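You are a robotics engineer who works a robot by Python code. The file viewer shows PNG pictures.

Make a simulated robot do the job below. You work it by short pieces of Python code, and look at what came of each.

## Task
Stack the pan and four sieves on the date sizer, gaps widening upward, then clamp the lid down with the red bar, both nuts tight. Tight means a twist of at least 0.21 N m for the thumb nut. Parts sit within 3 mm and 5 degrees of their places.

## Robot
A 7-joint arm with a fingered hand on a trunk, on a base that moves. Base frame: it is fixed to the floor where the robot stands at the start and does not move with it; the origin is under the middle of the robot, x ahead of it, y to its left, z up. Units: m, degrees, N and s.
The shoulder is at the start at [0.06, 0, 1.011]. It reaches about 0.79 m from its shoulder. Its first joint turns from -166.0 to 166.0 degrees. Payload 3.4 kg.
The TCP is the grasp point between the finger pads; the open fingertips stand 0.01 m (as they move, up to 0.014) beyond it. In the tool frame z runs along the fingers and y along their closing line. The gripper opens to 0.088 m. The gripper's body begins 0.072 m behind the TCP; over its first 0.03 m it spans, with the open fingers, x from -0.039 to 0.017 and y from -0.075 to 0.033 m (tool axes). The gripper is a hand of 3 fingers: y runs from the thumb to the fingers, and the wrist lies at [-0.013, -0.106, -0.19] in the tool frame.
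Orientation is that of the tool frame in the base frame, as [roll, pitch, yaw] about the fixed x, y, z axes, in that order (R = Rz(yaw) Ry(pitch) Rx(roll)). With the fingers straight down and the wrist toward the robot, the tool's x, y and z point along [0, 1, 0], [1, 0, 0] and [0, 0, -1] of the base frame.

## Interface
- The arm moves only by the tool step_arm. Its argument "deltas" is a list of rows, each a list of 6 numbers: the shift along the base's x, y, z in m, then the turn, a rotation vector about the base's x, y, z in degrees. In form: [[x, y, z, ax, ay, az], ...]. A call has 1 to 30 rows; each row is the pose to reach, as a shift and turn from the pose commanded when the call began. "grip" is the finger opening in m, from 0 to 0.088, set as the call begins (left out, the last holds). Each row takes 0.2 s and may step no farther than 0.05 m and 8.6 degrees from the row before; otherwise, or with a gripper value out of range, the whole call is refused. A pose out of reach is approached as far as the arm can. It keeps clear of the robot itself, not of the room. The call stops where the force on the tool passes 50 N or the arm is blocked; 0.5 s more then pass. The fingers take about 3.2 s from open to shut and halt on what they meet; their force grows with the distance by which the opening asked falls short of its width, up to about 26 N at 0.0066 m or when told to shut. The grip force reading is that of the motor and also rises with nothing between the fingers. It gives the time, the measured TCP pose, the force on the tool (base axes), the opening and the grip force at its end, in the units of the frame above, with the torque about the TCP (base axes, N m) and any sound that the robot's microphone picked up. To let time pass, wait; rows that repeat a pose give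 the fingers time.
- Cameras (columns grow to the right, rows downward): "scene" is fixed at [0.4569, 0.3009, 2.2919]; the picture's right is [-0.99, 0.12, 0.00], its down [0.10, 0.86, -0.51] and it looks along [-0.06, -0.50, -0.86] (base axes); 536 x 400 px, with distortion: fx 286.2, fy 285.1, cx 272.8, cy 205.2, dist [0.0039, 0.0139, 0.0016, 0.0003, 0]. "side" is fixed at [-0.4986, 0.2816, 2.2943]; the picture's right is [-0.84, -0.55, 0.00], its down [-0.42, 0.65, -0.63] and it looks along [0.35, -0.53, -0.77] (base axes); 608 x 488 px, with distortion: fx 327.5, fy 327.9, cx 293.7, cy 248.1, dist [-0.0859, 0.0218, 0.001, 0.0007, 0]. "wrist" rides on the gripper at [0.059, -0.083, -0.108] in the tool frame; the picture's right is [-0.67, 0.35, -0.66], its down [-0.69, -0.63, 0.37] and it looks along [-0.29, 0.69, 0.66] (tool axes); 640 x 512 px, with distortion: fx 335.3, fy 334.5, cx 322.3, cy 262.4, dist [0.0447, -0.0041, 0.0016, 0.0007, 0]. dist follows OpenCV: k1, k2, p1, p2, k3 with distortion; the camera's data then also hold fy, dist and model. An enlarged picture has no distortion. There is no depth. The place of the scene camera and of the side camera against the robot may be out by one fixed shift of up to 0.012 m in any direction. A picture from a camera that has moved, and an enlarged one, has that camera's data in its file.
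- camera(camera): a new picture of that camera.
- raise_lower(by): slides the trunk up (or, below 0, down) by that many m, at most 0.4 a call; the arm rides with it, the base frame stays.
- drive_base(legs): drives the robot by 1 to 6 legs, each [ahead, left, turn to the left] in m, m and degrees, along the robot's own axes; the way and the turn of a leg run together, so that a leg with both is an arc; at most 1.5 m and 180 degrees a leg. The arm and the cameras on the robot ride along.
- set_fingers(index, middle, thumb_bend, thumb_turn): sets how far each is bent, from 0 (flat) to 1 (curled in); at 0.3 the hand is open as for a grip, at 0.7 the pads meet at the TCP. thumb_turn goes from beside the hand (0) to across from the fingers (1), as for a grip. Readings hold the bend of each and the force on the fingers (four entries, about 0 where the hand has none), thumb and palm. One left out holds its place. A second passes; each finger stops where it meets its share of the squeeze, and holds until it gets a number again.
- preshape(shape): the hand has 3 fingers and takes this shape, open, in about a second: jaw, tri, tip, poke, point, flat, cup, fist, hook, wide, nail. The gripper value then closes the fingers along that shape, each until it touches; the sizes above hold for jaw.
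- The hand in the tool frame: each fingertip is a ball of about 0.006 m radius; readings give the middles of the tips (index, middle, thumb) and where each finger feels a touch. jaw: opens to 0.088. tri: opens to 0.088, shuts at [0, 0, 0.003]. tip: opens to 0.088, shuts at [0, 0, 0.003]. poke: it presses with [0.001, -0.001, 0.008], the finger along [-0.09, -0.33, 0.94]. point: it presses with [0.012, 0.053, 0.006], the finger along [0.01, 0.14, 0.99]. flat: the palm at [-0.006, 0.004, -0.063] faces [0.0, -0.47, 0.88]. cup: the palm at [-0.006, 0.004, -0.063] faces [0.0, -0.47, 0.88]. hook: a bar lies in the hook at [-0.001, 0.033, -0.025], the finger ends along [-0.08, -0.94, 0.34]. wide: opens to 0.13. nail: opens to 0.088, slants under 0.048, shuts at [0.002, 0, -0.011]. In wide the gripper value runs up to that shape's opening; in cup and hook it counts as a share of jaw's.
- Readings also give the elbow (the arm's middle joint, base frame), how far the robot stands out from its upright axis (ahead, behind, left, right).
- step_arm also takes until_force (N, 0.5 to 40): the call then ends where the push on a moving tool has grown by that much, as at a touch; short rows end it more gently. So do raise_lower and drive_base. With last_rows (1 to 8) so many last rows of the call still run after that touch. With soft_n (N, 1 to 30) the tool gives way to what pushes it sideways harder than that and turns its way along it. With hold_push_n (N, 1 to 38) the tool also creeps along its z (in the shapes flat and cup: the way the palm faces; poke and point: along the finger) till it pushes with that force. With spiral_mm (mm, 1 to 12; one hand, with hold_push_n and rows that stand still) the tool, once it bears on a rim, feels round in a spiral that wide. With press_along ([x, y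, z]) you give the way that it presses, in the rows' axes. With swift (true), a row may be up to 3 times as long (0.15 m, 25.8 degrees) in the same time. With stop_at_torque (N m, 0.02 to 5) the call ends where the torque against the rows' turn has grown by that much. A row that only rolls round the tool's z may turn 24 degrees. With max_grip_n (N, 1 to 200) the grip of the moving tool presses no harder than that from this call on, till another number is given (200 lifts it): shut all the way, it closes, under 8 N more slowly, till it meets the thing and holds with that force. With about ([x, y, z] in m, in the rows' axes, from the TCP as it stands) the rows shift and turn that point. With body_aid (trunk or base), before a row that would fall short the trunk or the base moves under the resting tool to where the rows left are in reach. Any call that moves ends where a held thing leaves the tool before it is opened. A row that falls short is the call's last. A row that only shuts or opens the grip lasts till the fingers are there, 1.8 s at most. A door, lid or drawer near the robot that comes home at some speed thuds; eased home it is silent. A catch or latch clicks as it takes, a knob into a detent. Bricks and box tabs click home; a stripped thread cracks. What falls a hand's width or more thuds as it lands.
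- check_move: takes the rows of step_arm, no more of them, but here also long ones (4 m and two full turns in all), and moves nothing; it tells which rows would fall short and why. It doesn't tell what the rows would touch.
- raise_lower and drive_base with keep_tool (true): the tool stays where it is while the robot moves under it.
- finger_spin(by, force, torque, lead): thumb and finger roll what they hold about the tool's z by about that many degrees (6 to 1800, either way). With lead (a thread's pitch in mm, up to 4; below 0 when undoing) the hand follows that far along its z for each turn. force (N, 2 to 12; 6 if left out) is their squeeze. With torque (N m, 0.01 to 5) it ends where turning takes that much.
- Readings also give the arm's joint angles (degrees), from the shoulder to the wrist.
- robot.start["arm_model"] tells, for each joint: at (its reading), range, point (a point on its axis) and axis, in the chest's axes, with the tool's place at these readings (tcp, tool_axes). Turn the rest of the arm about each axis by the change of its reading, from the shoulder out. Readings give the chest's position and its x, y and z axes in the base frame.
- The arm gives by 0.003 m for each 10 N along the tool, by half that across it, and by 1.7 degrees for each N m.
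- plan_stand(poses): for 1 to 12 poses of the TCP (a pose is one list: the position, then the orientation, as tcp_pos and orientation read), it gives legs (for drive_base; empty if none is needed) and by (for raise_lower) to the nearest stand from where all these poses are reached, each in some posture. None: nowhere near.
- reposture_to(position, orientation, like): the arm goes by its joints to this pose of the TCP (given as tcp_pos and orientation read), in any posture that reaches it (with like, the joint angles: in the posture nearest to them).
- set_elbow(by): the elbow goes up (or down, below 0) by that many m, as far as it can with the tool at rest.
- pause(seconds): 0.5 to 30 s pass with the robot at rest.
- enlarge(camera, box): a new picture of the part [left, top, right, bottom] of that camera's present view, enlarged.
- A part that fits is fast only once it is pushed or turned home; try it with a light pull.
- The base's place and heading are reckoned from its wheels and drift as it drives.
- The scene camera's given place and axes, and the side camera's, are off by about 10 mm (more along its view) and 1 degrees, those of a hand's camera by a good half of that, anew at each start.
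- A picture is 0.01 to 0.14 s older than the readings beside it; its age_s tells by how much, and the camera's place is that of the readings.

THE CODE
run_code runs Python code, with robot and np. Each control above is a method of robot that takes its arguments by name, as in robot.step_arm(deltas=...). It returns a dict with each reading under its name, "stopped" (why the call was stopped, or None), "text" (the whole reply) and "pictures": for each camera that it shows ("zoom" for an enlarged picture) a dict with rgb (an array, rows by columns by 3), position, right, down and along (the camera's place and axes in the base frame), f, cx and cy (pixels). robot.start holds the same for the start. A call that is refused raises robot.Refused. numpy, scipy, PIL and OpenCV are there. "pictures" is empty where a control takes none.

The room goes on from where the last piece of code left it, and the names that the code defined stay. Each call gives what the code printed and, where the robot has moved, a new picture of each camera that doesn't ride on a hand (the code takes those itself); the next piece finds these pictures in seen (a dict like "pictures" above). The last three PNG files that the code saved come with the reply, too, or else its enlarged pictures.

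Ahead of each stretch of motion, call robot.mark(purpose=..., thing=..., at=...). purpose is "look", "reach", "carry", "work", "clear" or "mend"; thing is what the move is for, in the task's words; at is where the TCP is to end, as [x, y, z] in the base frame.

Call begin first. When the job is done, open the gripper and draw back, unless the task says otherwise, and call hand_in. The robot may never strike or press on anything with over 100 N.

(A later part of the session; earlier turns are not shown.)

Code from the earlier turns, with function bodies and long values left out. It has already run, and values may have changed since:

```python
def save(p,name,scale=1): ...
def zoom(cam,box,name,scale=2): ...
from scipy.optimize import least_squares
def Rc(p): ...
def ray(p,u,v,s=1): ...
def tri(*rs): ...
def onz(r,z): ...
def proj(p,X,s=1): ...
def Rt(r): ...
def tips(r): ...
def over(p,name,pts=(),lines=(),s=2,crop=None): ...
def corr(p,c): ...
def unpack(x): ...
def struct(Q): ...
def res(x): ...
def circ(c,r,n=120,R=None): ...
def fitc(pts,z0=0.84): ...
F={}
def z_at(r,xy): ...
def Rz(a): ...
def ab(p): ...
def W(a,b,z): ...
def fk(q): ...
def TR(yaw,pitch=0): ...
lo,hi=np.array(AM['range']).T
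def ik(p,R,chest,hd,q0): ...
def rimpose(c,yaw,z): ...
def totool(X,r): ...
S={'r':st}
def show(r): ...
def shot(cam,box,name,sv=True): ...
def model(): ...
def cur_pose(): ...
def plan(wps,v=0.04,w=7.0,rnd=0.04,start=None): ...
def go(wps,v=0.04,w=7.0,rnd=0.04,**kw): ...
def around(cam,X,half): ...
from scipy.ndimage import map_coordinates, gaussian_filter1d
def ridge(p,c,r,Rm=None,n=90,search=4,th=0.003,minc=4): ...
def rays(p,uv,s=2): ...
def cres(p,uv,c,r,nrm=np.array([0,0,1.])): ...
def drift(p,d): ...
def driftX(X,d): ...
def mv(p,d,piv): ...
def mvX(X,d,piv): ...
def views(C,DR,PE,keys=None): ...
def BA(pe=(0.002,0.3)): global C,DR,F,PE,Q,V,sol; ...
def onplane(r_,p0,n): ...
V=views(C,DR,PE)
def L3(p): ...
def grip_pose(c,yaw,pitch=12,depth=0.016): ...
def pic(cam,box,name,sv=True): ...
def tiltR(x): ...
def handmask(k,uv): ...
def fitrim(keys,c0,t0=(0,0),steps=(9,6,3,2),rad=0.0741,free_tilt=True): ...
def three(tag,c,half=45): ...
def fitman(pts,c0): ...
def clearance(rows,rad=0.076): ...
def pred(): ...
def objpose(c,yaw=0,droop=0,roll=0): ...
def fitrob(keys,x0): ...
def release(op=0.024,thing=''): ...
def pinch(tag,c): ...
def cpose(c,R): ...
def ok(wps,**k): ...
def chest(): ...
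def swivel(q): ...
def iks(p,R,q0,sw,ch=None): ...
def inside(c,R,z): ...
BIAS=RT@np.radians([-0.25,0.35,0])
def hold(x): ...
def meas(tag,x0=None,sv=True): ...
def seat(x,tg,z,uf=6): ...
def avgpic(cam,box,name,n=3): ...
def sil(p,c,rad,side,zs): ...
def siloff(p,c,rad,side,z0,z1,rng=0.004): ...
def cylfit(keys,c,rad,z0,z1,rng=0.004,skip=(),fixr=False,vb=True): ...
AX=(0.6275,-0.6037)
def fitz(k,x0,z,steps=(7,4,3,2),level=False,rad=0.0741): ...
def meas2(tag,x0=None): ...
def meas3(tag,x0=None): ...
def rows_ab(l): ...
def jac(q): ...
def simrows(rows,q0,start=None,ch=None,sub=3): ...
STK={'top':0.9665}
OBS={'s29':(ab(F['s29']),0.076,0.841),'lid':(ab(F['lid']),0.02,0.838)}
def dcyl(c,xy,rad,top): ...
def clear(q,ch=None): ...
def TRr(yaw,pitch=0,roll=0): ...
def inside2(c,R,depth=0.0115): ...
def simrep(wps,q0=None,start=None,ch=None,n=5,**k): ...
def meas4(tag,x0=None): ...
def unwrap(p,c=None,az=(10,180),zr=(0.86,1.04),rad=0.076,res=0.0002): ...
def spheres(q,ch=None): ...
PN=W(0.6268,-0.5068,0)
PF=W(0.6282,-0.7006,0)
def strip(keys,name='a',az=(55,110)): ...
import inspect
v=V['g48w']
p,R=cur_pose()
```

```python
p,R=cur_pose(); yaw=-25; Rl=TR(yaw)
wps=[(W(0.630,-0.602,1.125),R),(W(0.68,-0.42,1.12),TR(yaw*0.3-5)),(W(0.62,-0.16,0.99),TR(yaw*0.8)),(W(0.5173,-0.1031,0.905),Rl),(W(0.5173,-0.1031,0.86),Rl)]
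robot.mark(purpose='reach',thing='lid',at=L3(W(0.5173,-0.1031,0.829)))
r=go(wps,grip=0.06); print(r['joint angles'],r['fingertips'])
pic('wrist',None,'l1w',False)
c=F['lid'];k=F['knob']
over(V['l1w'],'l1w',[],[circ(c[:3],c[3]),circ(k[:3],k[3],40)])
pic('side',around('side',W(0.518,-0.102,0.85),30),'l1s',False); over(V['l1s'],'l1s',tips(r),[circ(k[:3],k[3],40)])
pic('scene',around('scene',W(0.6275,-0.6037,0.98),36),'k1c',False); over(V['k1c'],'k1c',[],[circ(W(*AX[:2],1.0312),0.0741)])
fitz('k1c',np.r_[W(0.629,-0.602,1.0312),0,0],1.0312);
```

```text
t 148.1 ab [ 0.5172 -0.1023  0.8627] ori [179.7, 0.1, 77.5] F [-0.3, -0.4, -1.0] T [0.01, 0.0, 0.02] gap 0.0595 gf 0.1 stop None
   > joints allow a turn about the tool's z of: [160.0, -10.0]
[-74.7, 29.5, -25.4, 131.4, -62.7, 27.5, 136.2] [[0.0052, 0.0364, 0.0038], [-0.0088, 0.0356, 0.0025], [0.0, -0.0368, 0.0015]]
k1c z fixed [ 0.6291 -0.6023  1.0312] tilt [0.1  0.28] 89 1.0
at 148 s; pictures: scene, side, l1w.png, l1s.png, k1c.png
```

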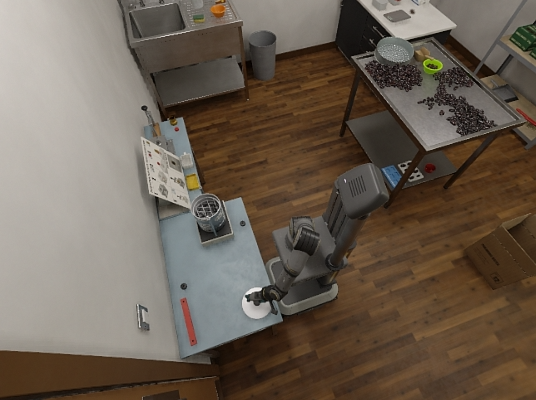

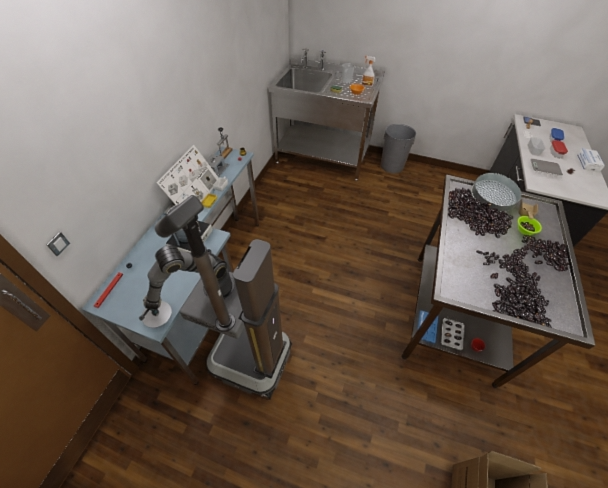

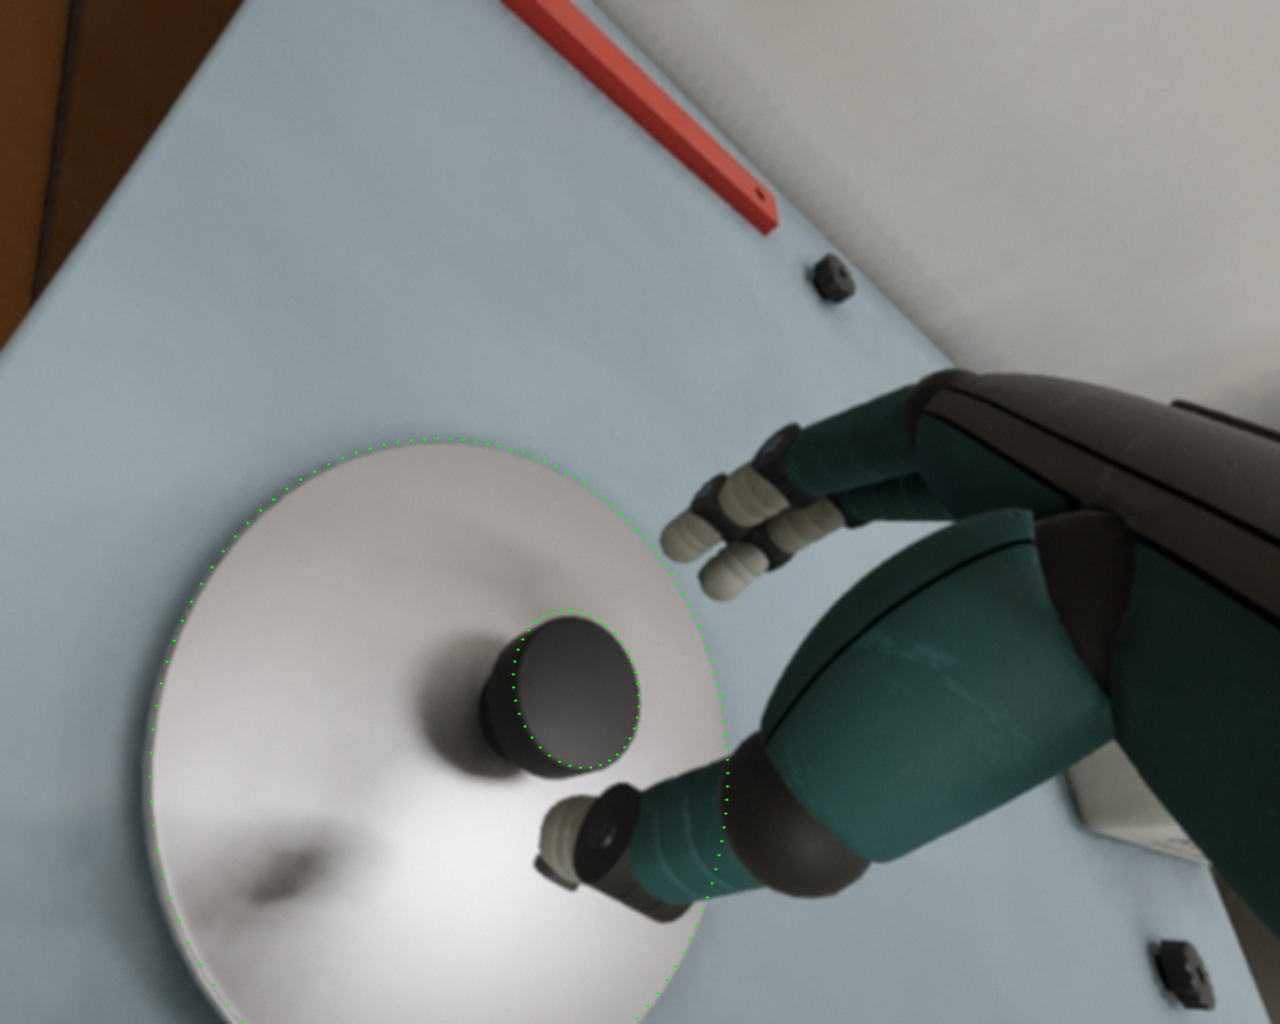

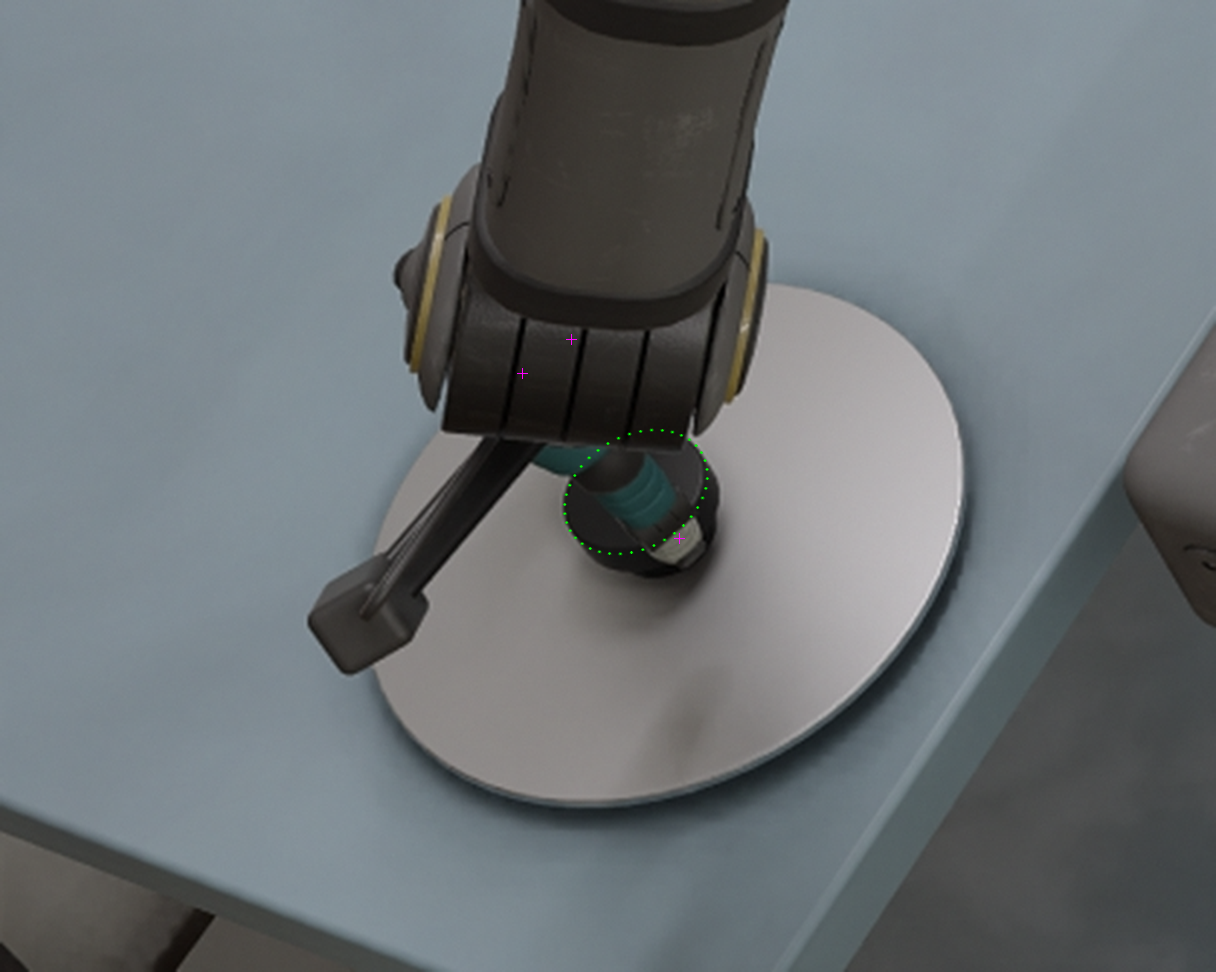

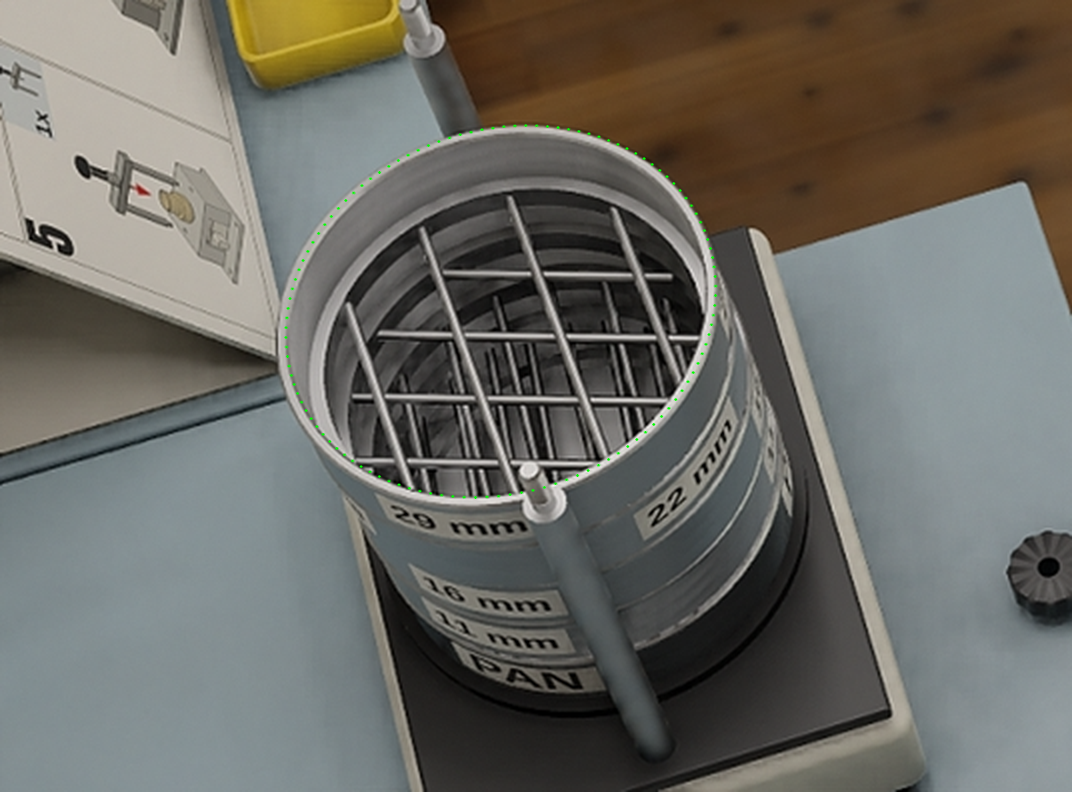

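```python
Rl=TR(-25); kc=W(0.5173,-0.1030,0.8328); pt=kc+Rl@np.array([0.0012,0,0])
r=go([(pt,Rl)],v=0.025,grip=0.048); print(r['fingertips'],[ab(t) for t in tips(r)])
pic('wrist',[150,200,450,440],'l2w',False); over(V['l2w'],'l2w',tips(r),[circ(W(0.5173,-0.103,0.837),0.018,40),circ(W(0.5173,-0.103,0.827),0.018,40)])
```

```text
t 149.4 ab [ 0.5193 -0.102   0.8316] ori [-179.9, -0.1, 77.9] F [0.3, -0.6, -0.6] T [-0.03, -0.02, -0.02] gap 0.0473 gf 0.1 stop None
   > joints allow a turn about the tool's z of: [160.0, -10.0]
[[0.0051, 0.0298, 0.0036], [-0.0086, 0.0302, 0.0029], [-0.0002, -0.0299, 0.0022]] [array([ 0.5486, -0.1098,  0.828 ]), array([ 0.5432, -0.1224,  0.8286]), array([ 0.4921, -0.0897,  0.8295])]
at 149 s; pictures: scene, side, l2w.png
```

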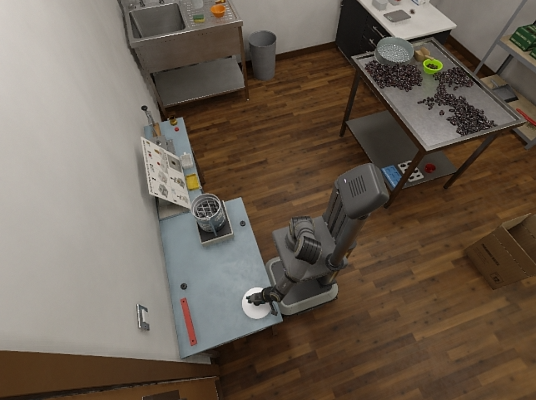

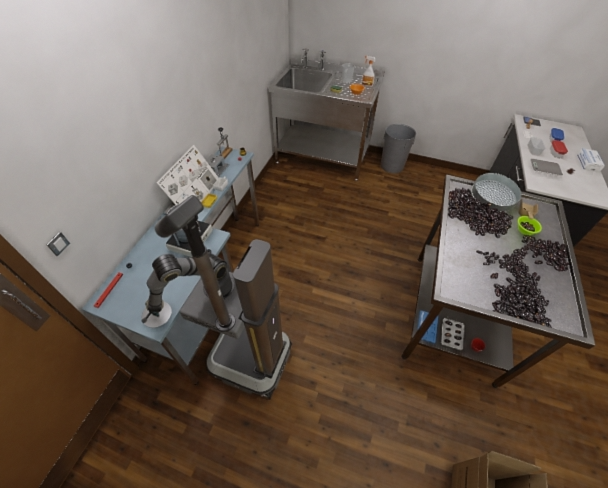

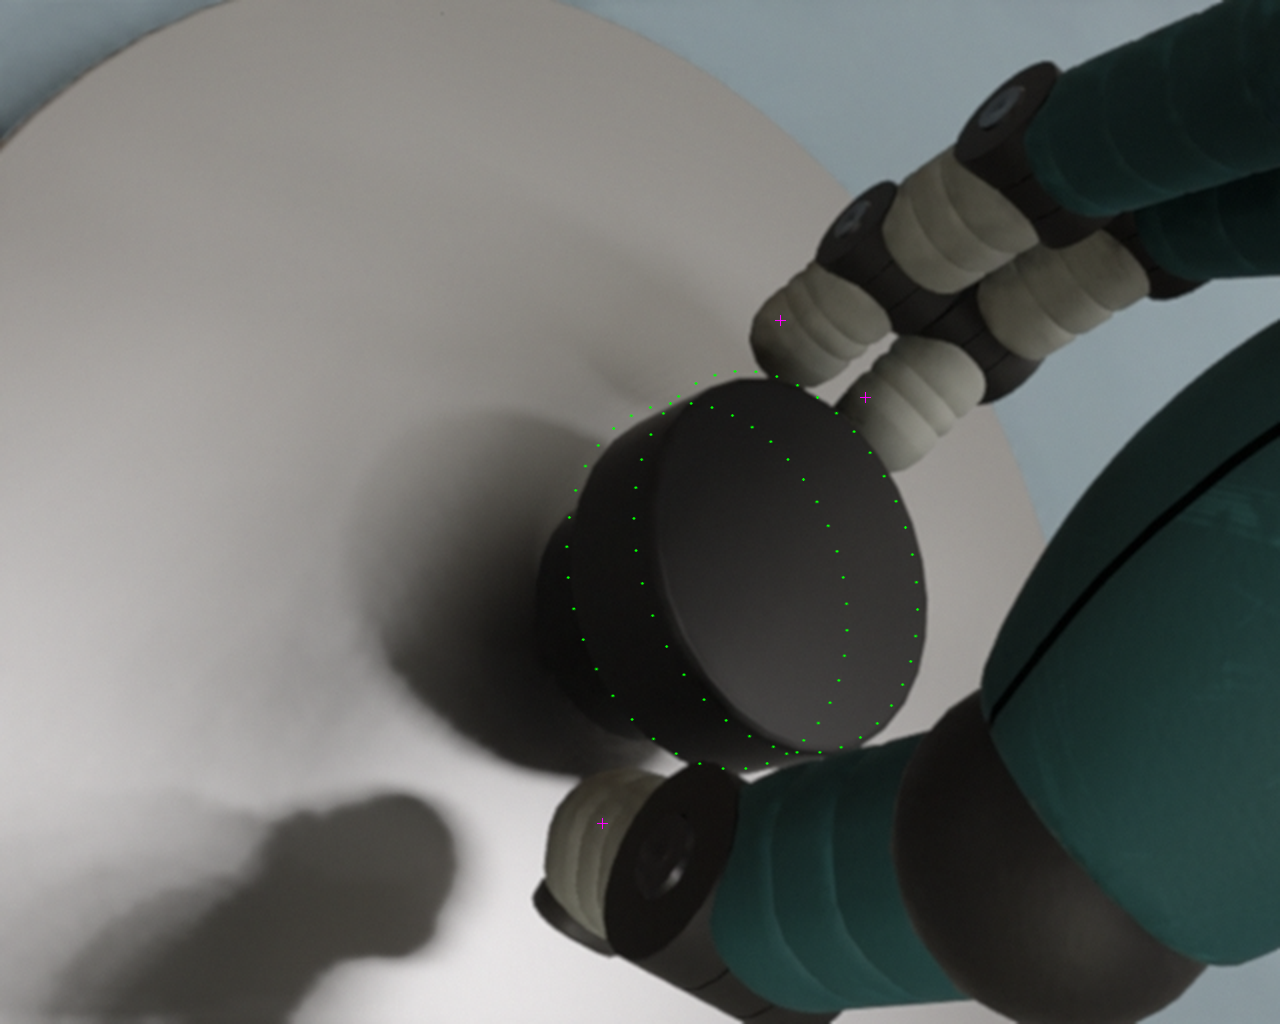

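```python
d=(-0.0015,-0.0005,0.0025)
r=show(robot.step_arm(deltas=rows_ab([d]*4),grip=0.0,max_grip_n=14)); print(r['finger forces'],r['fingertips'],[ab(t) for t in tips(r)])
pic('wrist',None,'l3w',False); over(V['l3w'],'l3w',tips(r),[circ(W(0.5173,-0.103,0.837),0.018,40),circ(W(0.5173,-0.103,0.813),0.076)])
```

```text
t 150.7 ab [ 0.5164 -0.1032  0.8337] ori [-179.9, -0.1, 77.9] F [0.1, -0.8, 0.3] T [0.01, -0.02, -0.03] gap 0.0308 gf 9.9 stop None
   > mean force: [0.27, -0.27, 0.08]
   > touch: [[0.0035, 0.0167, 0.0029], [-0.0074, 0.0155, 0.0031], [-0.0001, -0.0181, 0.0015]]
   > joints allow a turn about the tool's z of: [160.0, -10.0]
[5.5, 2.0, 0.0, 0.0, 7.8, 0.1] [[0.0046, 0.0196, 0.0025], [-0.0092, 0.0195, 0.002], [0.0002, -0.0218, 0.0023]] [array([ 0.5361, -0.1072,  0.8312]), array([ 0.5303, -0.1197,  0.8316]), array([ 0.4967, -0.0939,  0.8314])]
at 151 s; pictures: scene, side, l3w.png
```

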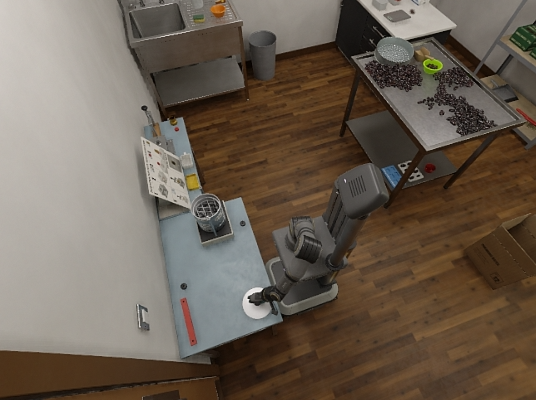

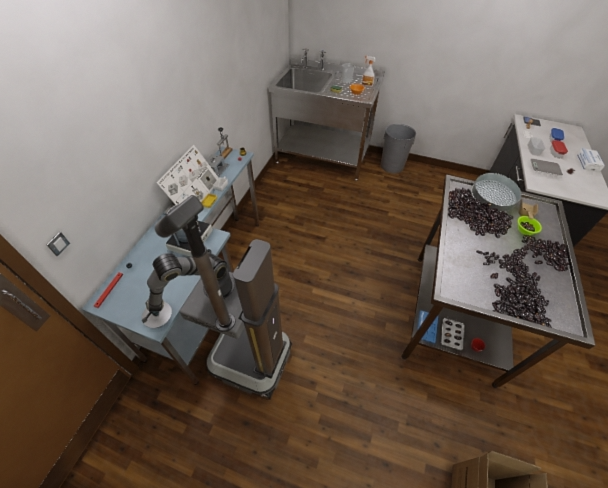

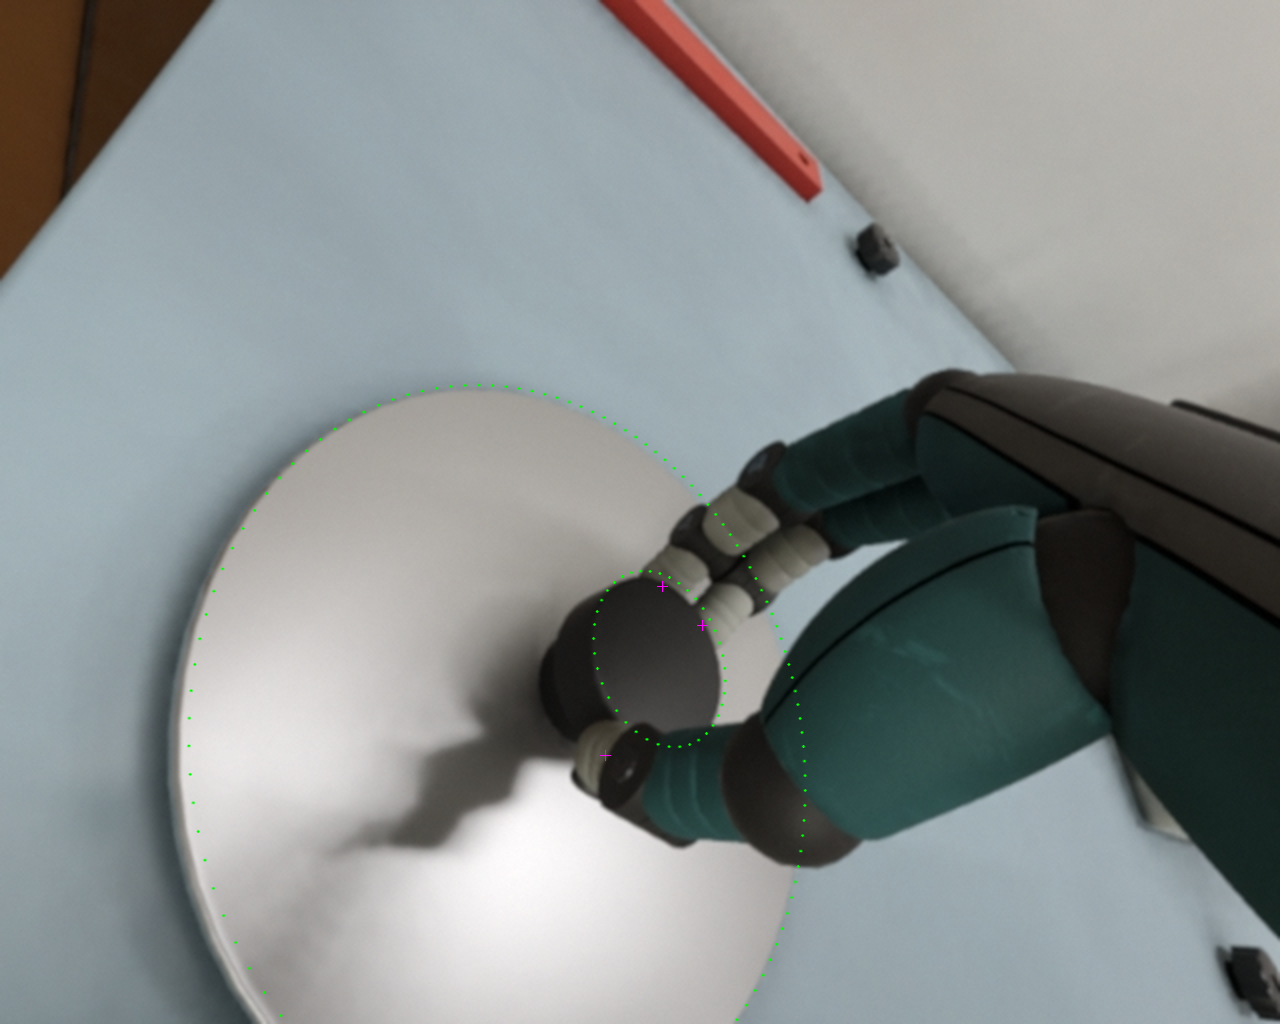

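```python
p,R=cur_pose()
robot.mark(purpose='carry',thing='lid',at=L3(W(0.6275,-0.6037,1.054)))
r=go([(p+W(0.004,0,0.05),R)],v=0.02); print(r['finger forces'],r['fingertips'],r['joint angles'])
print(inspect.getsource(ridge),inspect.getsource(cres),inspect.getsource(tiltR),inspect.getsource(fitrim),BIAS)
pic('wrist',None,'l4w',False); over(V['l4w'],'l4w',tips(r),[circ(W(0.5213,-0.103,0.887),0.018,40),circ(W(0.5213,-0.103,0.863),0.076)])
pic('side',around('side',W(0.52,-0.102,0.87),30),'l4s',False); over(V['l4s'],'l4s',[],[circ(W(0.5213,-0.103,0.863),0.076)])
pic('scene',around('scene',W(0.52,-0.102,0.87),30),'l4c',False); over(V['l4c'],'l4c',[],[circ(W(0.5213,-0.103,0.863),0.076)])
```

```text
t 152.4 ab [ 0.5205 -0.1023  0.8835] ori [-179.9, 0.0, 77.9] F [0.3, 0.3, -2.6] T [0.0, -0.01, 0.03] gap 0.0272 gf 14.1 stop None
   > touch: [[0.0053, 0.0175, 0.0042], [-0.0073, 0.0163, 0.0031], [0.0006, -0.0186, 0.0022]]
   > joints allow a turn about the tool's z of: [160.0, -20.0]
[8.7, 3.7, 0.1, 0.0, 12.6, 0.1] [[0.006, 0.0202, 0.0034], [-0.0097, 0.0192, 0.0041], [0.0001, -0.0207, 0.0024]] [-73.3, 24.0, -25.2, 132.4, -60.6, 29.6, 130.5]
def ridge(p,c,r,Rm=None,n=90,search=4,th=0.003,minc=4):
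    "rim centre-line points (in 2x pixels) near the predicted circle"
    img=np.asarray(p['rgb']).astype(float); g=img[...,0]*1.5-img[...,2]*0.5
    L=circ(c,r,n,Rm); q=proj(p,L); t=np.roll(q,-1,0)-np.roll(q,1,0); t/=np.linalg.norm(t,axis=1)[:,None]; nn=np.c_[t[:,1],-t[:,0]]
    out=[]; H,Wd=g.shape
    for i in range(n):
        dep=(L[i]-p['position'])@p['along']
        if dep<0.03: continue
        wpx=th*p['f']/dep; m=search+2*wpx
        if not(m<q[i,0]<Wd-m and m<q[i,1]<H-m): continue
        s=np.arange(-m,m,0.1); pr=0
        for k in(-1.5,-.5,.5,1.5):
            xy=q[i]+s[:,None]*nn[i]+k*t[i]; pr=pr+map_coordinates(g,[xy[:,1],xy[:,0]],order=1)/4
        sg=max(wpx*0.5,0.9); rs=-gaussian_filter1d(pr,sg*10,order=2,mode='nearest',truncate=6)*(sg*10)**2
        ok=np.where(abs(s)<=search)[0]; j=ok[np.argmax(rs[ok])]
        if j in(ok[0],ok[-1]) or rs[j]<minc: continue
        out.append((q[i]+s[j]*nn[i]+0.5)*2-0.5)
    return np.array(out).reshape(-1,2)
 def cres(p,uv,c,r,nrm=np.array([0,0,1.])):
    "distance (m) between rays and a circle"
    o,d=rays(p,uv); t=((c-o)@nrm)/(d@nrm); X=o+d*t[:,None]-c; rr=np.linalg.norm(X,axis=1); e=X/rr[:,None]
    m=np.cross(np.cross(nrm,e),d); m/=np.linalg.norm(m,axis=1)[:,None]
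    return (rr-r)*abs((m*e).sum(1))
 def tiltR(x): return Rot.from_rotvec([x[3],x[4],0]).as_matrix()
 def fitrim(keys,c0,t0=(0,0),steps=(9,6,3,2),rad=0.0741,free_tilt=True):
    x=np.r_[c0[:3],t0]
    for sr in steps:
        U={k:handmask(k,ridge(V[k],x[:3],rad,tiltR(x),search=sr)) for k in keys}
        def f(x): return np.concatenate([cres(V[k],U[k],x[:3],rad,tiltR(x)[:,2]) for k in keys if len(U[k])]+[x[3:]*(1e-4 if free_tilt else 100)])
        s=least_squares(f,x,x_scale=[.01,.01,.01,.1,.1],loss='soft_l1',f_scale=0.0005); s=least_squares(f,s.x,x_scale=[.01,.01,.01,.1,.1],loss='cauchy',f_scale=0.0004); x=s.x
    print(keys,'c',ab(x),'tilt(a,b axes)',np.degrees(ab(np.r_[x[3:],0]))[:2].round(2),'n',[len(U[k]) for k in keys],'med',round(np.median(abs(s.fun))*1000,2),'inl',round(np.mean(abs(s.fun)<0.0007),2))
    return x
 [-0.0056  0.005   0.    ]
at 152 s; pictures: scene, side, l4w.png, l4s.png, l4c.png
```

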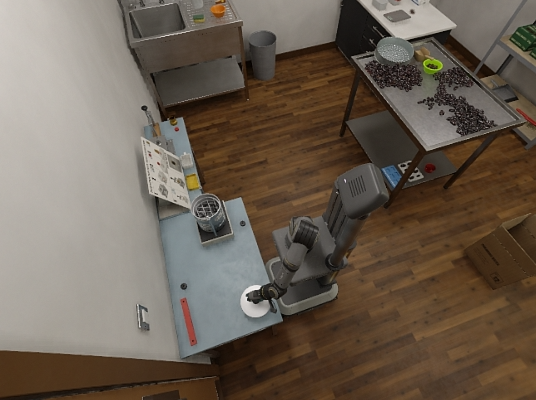

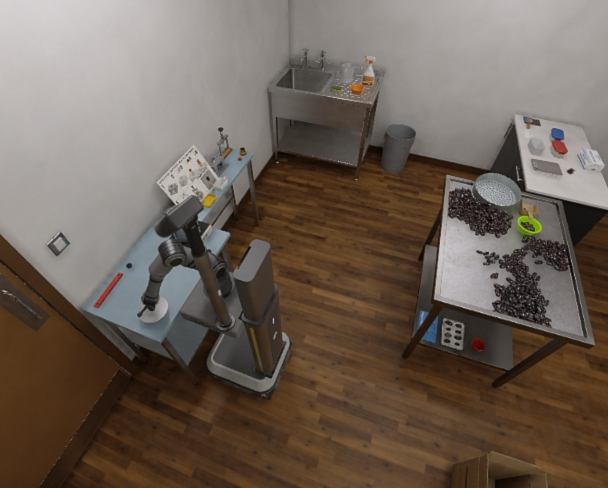

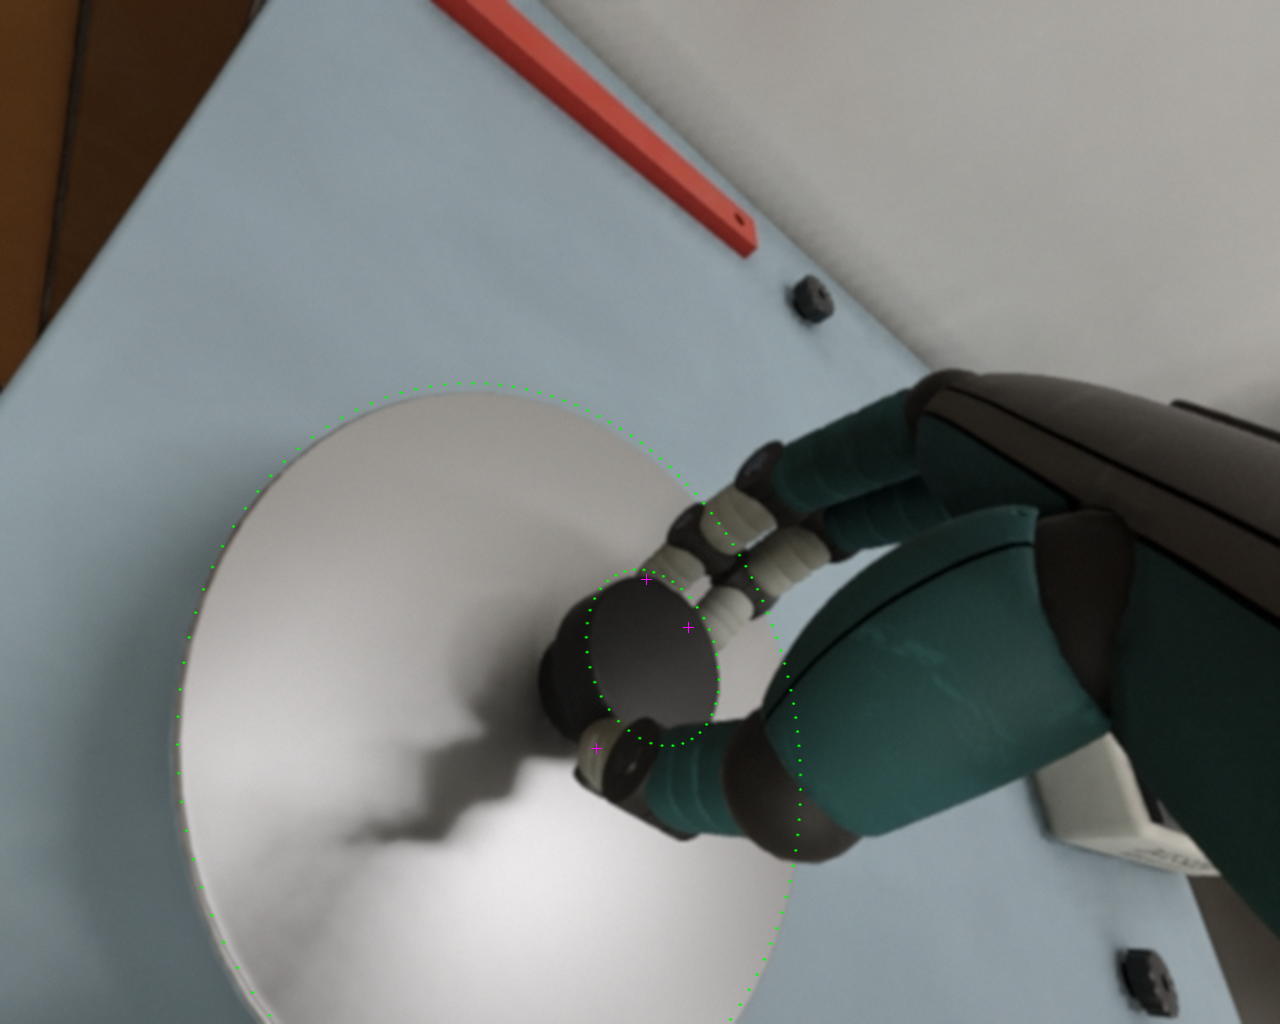

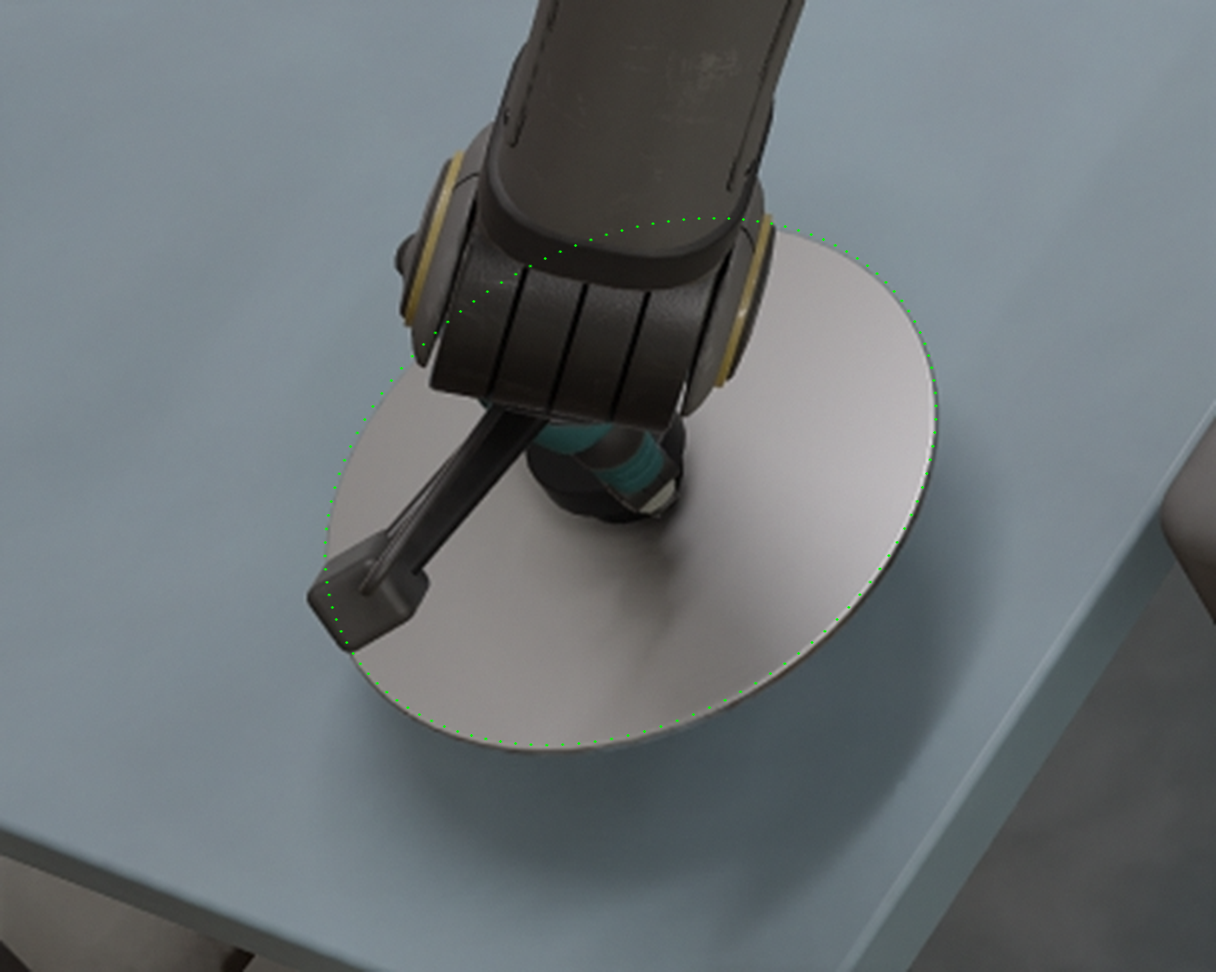

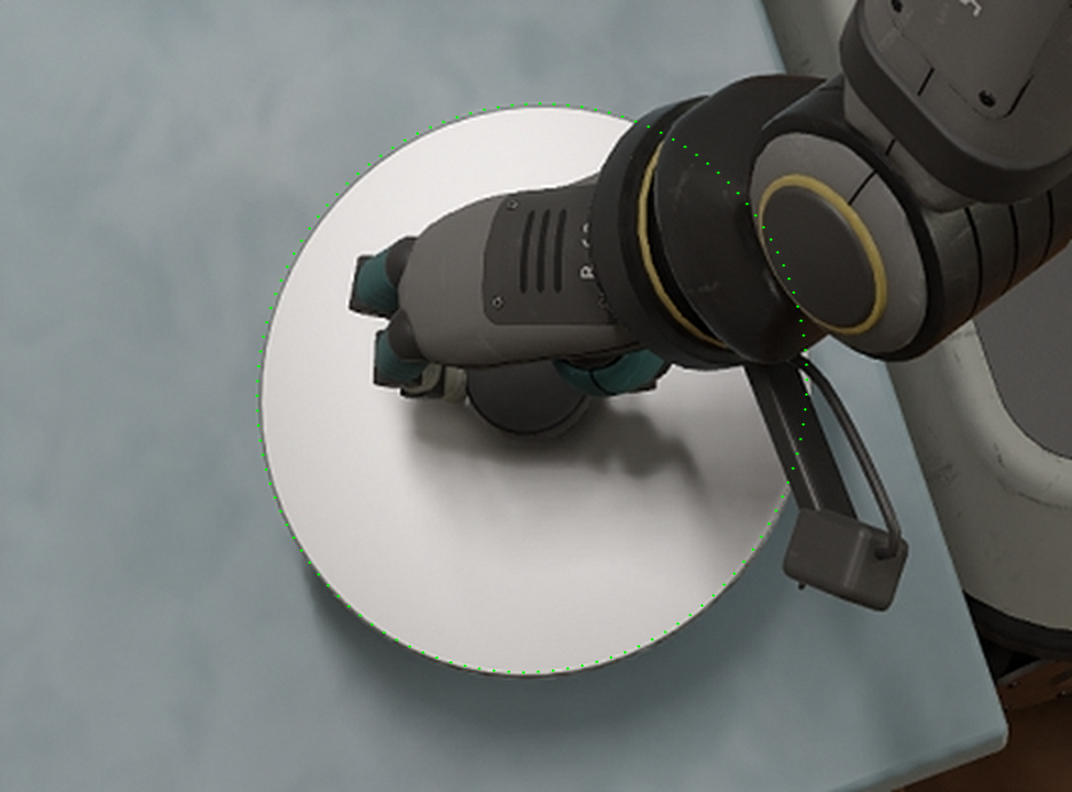

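```python
def edgepts(p,c,r,Rm,n=120,search=5,minc=1.0):
    img=np.asarray(p['rgb']).astype(float); g=img[...,0]*2-img[...,2]
    L=circ(c,r,n,Rm); q=proj(p,L); qc=proj(p,np.array(c))[0]; t=np.roll(q,-1,0)-np.roll(q,1,0); t/=np.linalg.norm(t,axis=1)[:,None]; nn=np.c_[t[:,1],-t[:,0]]
    nn*=np.sign(((q-qc)*nn).sum(1))[:,None]; out=[]; H,Wd=g.shape; m=search+3
    for i in range(n):
        if not(m<q[i,0]<Wd-m and m<q[i,1]<H-m): continue
        s=np.arange(-m,m,0.1); pr=0
        for k in(-1.5,-.5,.5,1.5):
            xy=q[i]+s[:,None]*nn[i]+k*t[i]; pr=pr+map_coordinates(g,[xy[:,1],xy[:,0]],order=1)/4
        rs=-gaussian_filter1d(pr,7,order=1,mode='nearest')*10
        okk=np.where(abs(s)<=search)[0]; j=okk[np.argmax(rs[okk])]
        if j in(okk[0],okk[-1]) or rs[j]<minc: continue
        out.append((q[i]+s[j]*nn[i]+0.5)*2-0.5)
    return np.array(out).reshape(-1,2)
def fitlid(keys,x0,steps=(8,5,3,2),rad=0.0754,z=None):
    x=np.array(x0,float)
    for sr in steps:
        U={k:handmask(k,edgepts(V[k],x[:3],rad,tiltR(x),search=sr)) for k in keys}
        def f(x): return np.concatenate([cres(V[k],U[k],x[:3],rad,tiltR(x)[:,2]) for k in keys if len(U[k])])
        g=(lambda y:y) if z is None else (lambda y:np.r_[y[:2],z,y[3:]])
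        s=least_squares(lambda y:f(g(y)),x,x_scale=[.01,.01,.01,.1,.1],loss='soft_l1',f_scale=0.0005); s=least_squares(lambda y:f(g(y)),s.x,x_scale=[.01,.01,.01,.1,.1],loss='cauchy',f_scale=0.0003); x=g(s.x)
    print(keys,'c',ab(x),'tilt',np.degrees(ab(np.r_[x[3:],0]))[:2].round(2),'n',[len(U[k]) for k in keys],'med',round(np.median(abs(s.fun))*1000,2),'inl',round(np.mean(abs(s.fun)<0.0007),2)); return x
x0=np.r_[W(0.518,-0.102,0.813),0,0]
fitlid(['lidc','lids'],x0); fitlid(['l1w'],x0)
x0=np.r_[W(0.5213,-0.103,0.863),0,0]
xs=fitlid(['l4c','l4s'],x0); xw=fitlid(['l4w'],x0)
hold(xw)
p,R=cur_pose()
for yp in (-25,-10):
    Rp=TR(yp)
    wp2=[(W(0.56,-0.12,0.98),R),(W(0.66,-0.22,1.11),R),(W(0.67,-0.4,1.15),Rp),(W(0.6255,-0.6045,1.145),Rp),(W(0.6255,-0.6045,1.085),Rp)]
    print(ok(wp2),clearance(plan(wp2,rnd=[0.04,0.06,0.06,0.025]))); simrep(wp2)
```

```text
['lidc', 'lids'] c [ 0.5181 -0.1019  0.8132] tilt [-0.44 -0.66] n [120, 118] med 0.22 inl 0.95
['l1w'] c [ 0.5162 -0.1019  0.8137] tilt [ 0.71 -0.29] n [67] med 0.09 inl 1.0
['l4c', 'l4s'] c [ 0.5208 -0.102   0.862 ] tilt [-0.88 -0.15] n [97, 91] med 0.13 inl 0.98
['l4w'] c [ 0.5198 -0.1032  0.8626] tilt [-0.3   0.67] n [64] med 0.07 inl 1.0
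held at [-0.0012 -0.0002  0.0209] yaw -24.7
True [-0.0647  0.0122]
rows 21 end [  3.  22. -49.  95.  45.  42. -47.] sw -18 lim margin [ 91.  82.  90.  15. 104.  67.  43.] maxstep 12 {'stack': (0.041, 'tip', 21)}
True [-0.0644  0.012 ]
rows 21 end [  6.  27. -52.  90.  58.  54. -68.] sw -23 lim margin [ 91.  81.  87.  15. 104.  56.  43.] maxstep 18 {'stack': (0.041, 'tip', 21)}
at 152 s; pictures: scene, side
```

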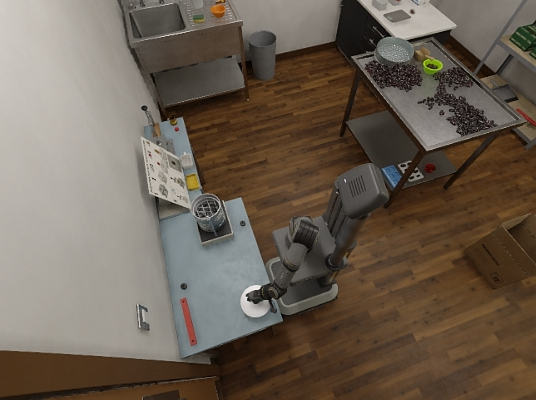

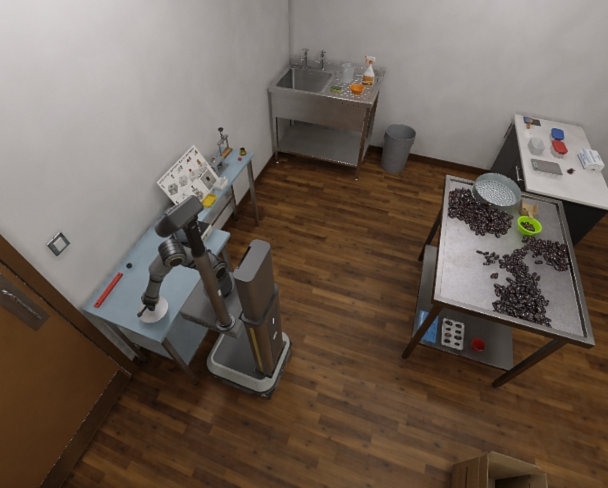

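```python
p,R=cur_pose(); Rp=TR(-22)
wp2=[(W(0.56,-0.12,0.98),R),(W(0.66,-0.22,1.11),R),(W(0.67,-0.4,1.15),Rp),(W(0.6262,-0.6035,1.148),Rp),(W(0.6262,-0.6035,1.075),Rp)]
r=go(wp2,v=0.03,rnd=[0.04,0.06,0.06,0.025]); print(r['finger forces'],r['joint angles'])
def measlid(tag):
    x0=pred(); print('pred',ab(x0))
    pic('wrist',None,tag+'w',False); pic('scene',around('scene',W(0.6275,-0.6037,1.0),40),tag+'c',False)
    xw=fitlid([tag+'w'],x0); xs=fitlid([tag+'c'],x0+np.r_[W(0.002,0.001,0),0,0],z=xw[2]-0.0004)
    over(V[tag+'w'],tag+'w',[],[circ(xw[:3],0.0754,R=tiltR(xw))]); over(V[tag+'c'],tag+'c',[],[circ(xs[:3],0.0754,R=tiltR(xs))])
    return xw,xs
def posts(k,off=(-0.002,-0.001),zr=((0.98,1.05),(1.04,1.055))):
    v=V[k]; A=[];b=[]
    for nm,P,(z0,z1) in (('near',PN,zr[0]),('far',PF,zr[1])):
        P=W(P[0]+off[0],P[1]+off[1],0)
        for sd in (1,-1):
            o,g=siloff(v,P,0.007,sd,z0,z1,0.004); n=ab(sil(v,P,0.007,sd,[0])[1]); print(nm,sd,round(o*1000,1),round(g),n[:2])
print(PN,PF)
xw,xs=measlid('l5'); posts('l5w')
```

```text
t 158.8 ab [ 0.6271 -0.6044  1.0754] ori [179.9, 0.2, 80.3] F [0.1, 0.8, -2.4] T [-0.02, -0.04, 0.0] gap 0.028 gf 13.8 stop None
   > touch: [[0.0042, 0.0174, 0.003], [-0.0081, 0.0162, 0.0037], [0.0, -0.0178, 0.001]]
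   > joints allow a turn about the tool's z of: [130.0, -90.0]
[8.7, 5.1, 0.1, 0.0, 12.6, 0.0] [5.2, 22.6, -46.9, 95.3, 47.5, 41.5, -51.5]
[ 0.7221 -0.3582  0.    ] [ 0.7657 -0.547   0.    ]
pred [ 0.6264 -0.6055  1.0545]
['l5w'] c [ 0.6272 -0.6025  1.0556] tilt [-0.1  3.3] n [44] med 0.1 inl 1.0
['l5c'] c [ 0.6267 -0.5998  1.0552] tilt [ 1.63 -0.14] n [101] med 0.23 inl 0.72
near 1 -6.0 0 [-0.7586  0.6516]
near -1 -6.0 0 [ 0.7145 -0.6997]
far 1 3.2 2 [0.1241 0.9923]
far -1 1.1 2 [-0.1964 -0.9805]
at 159 s; pictures: scene, side, l5w.png, l5c.png
```

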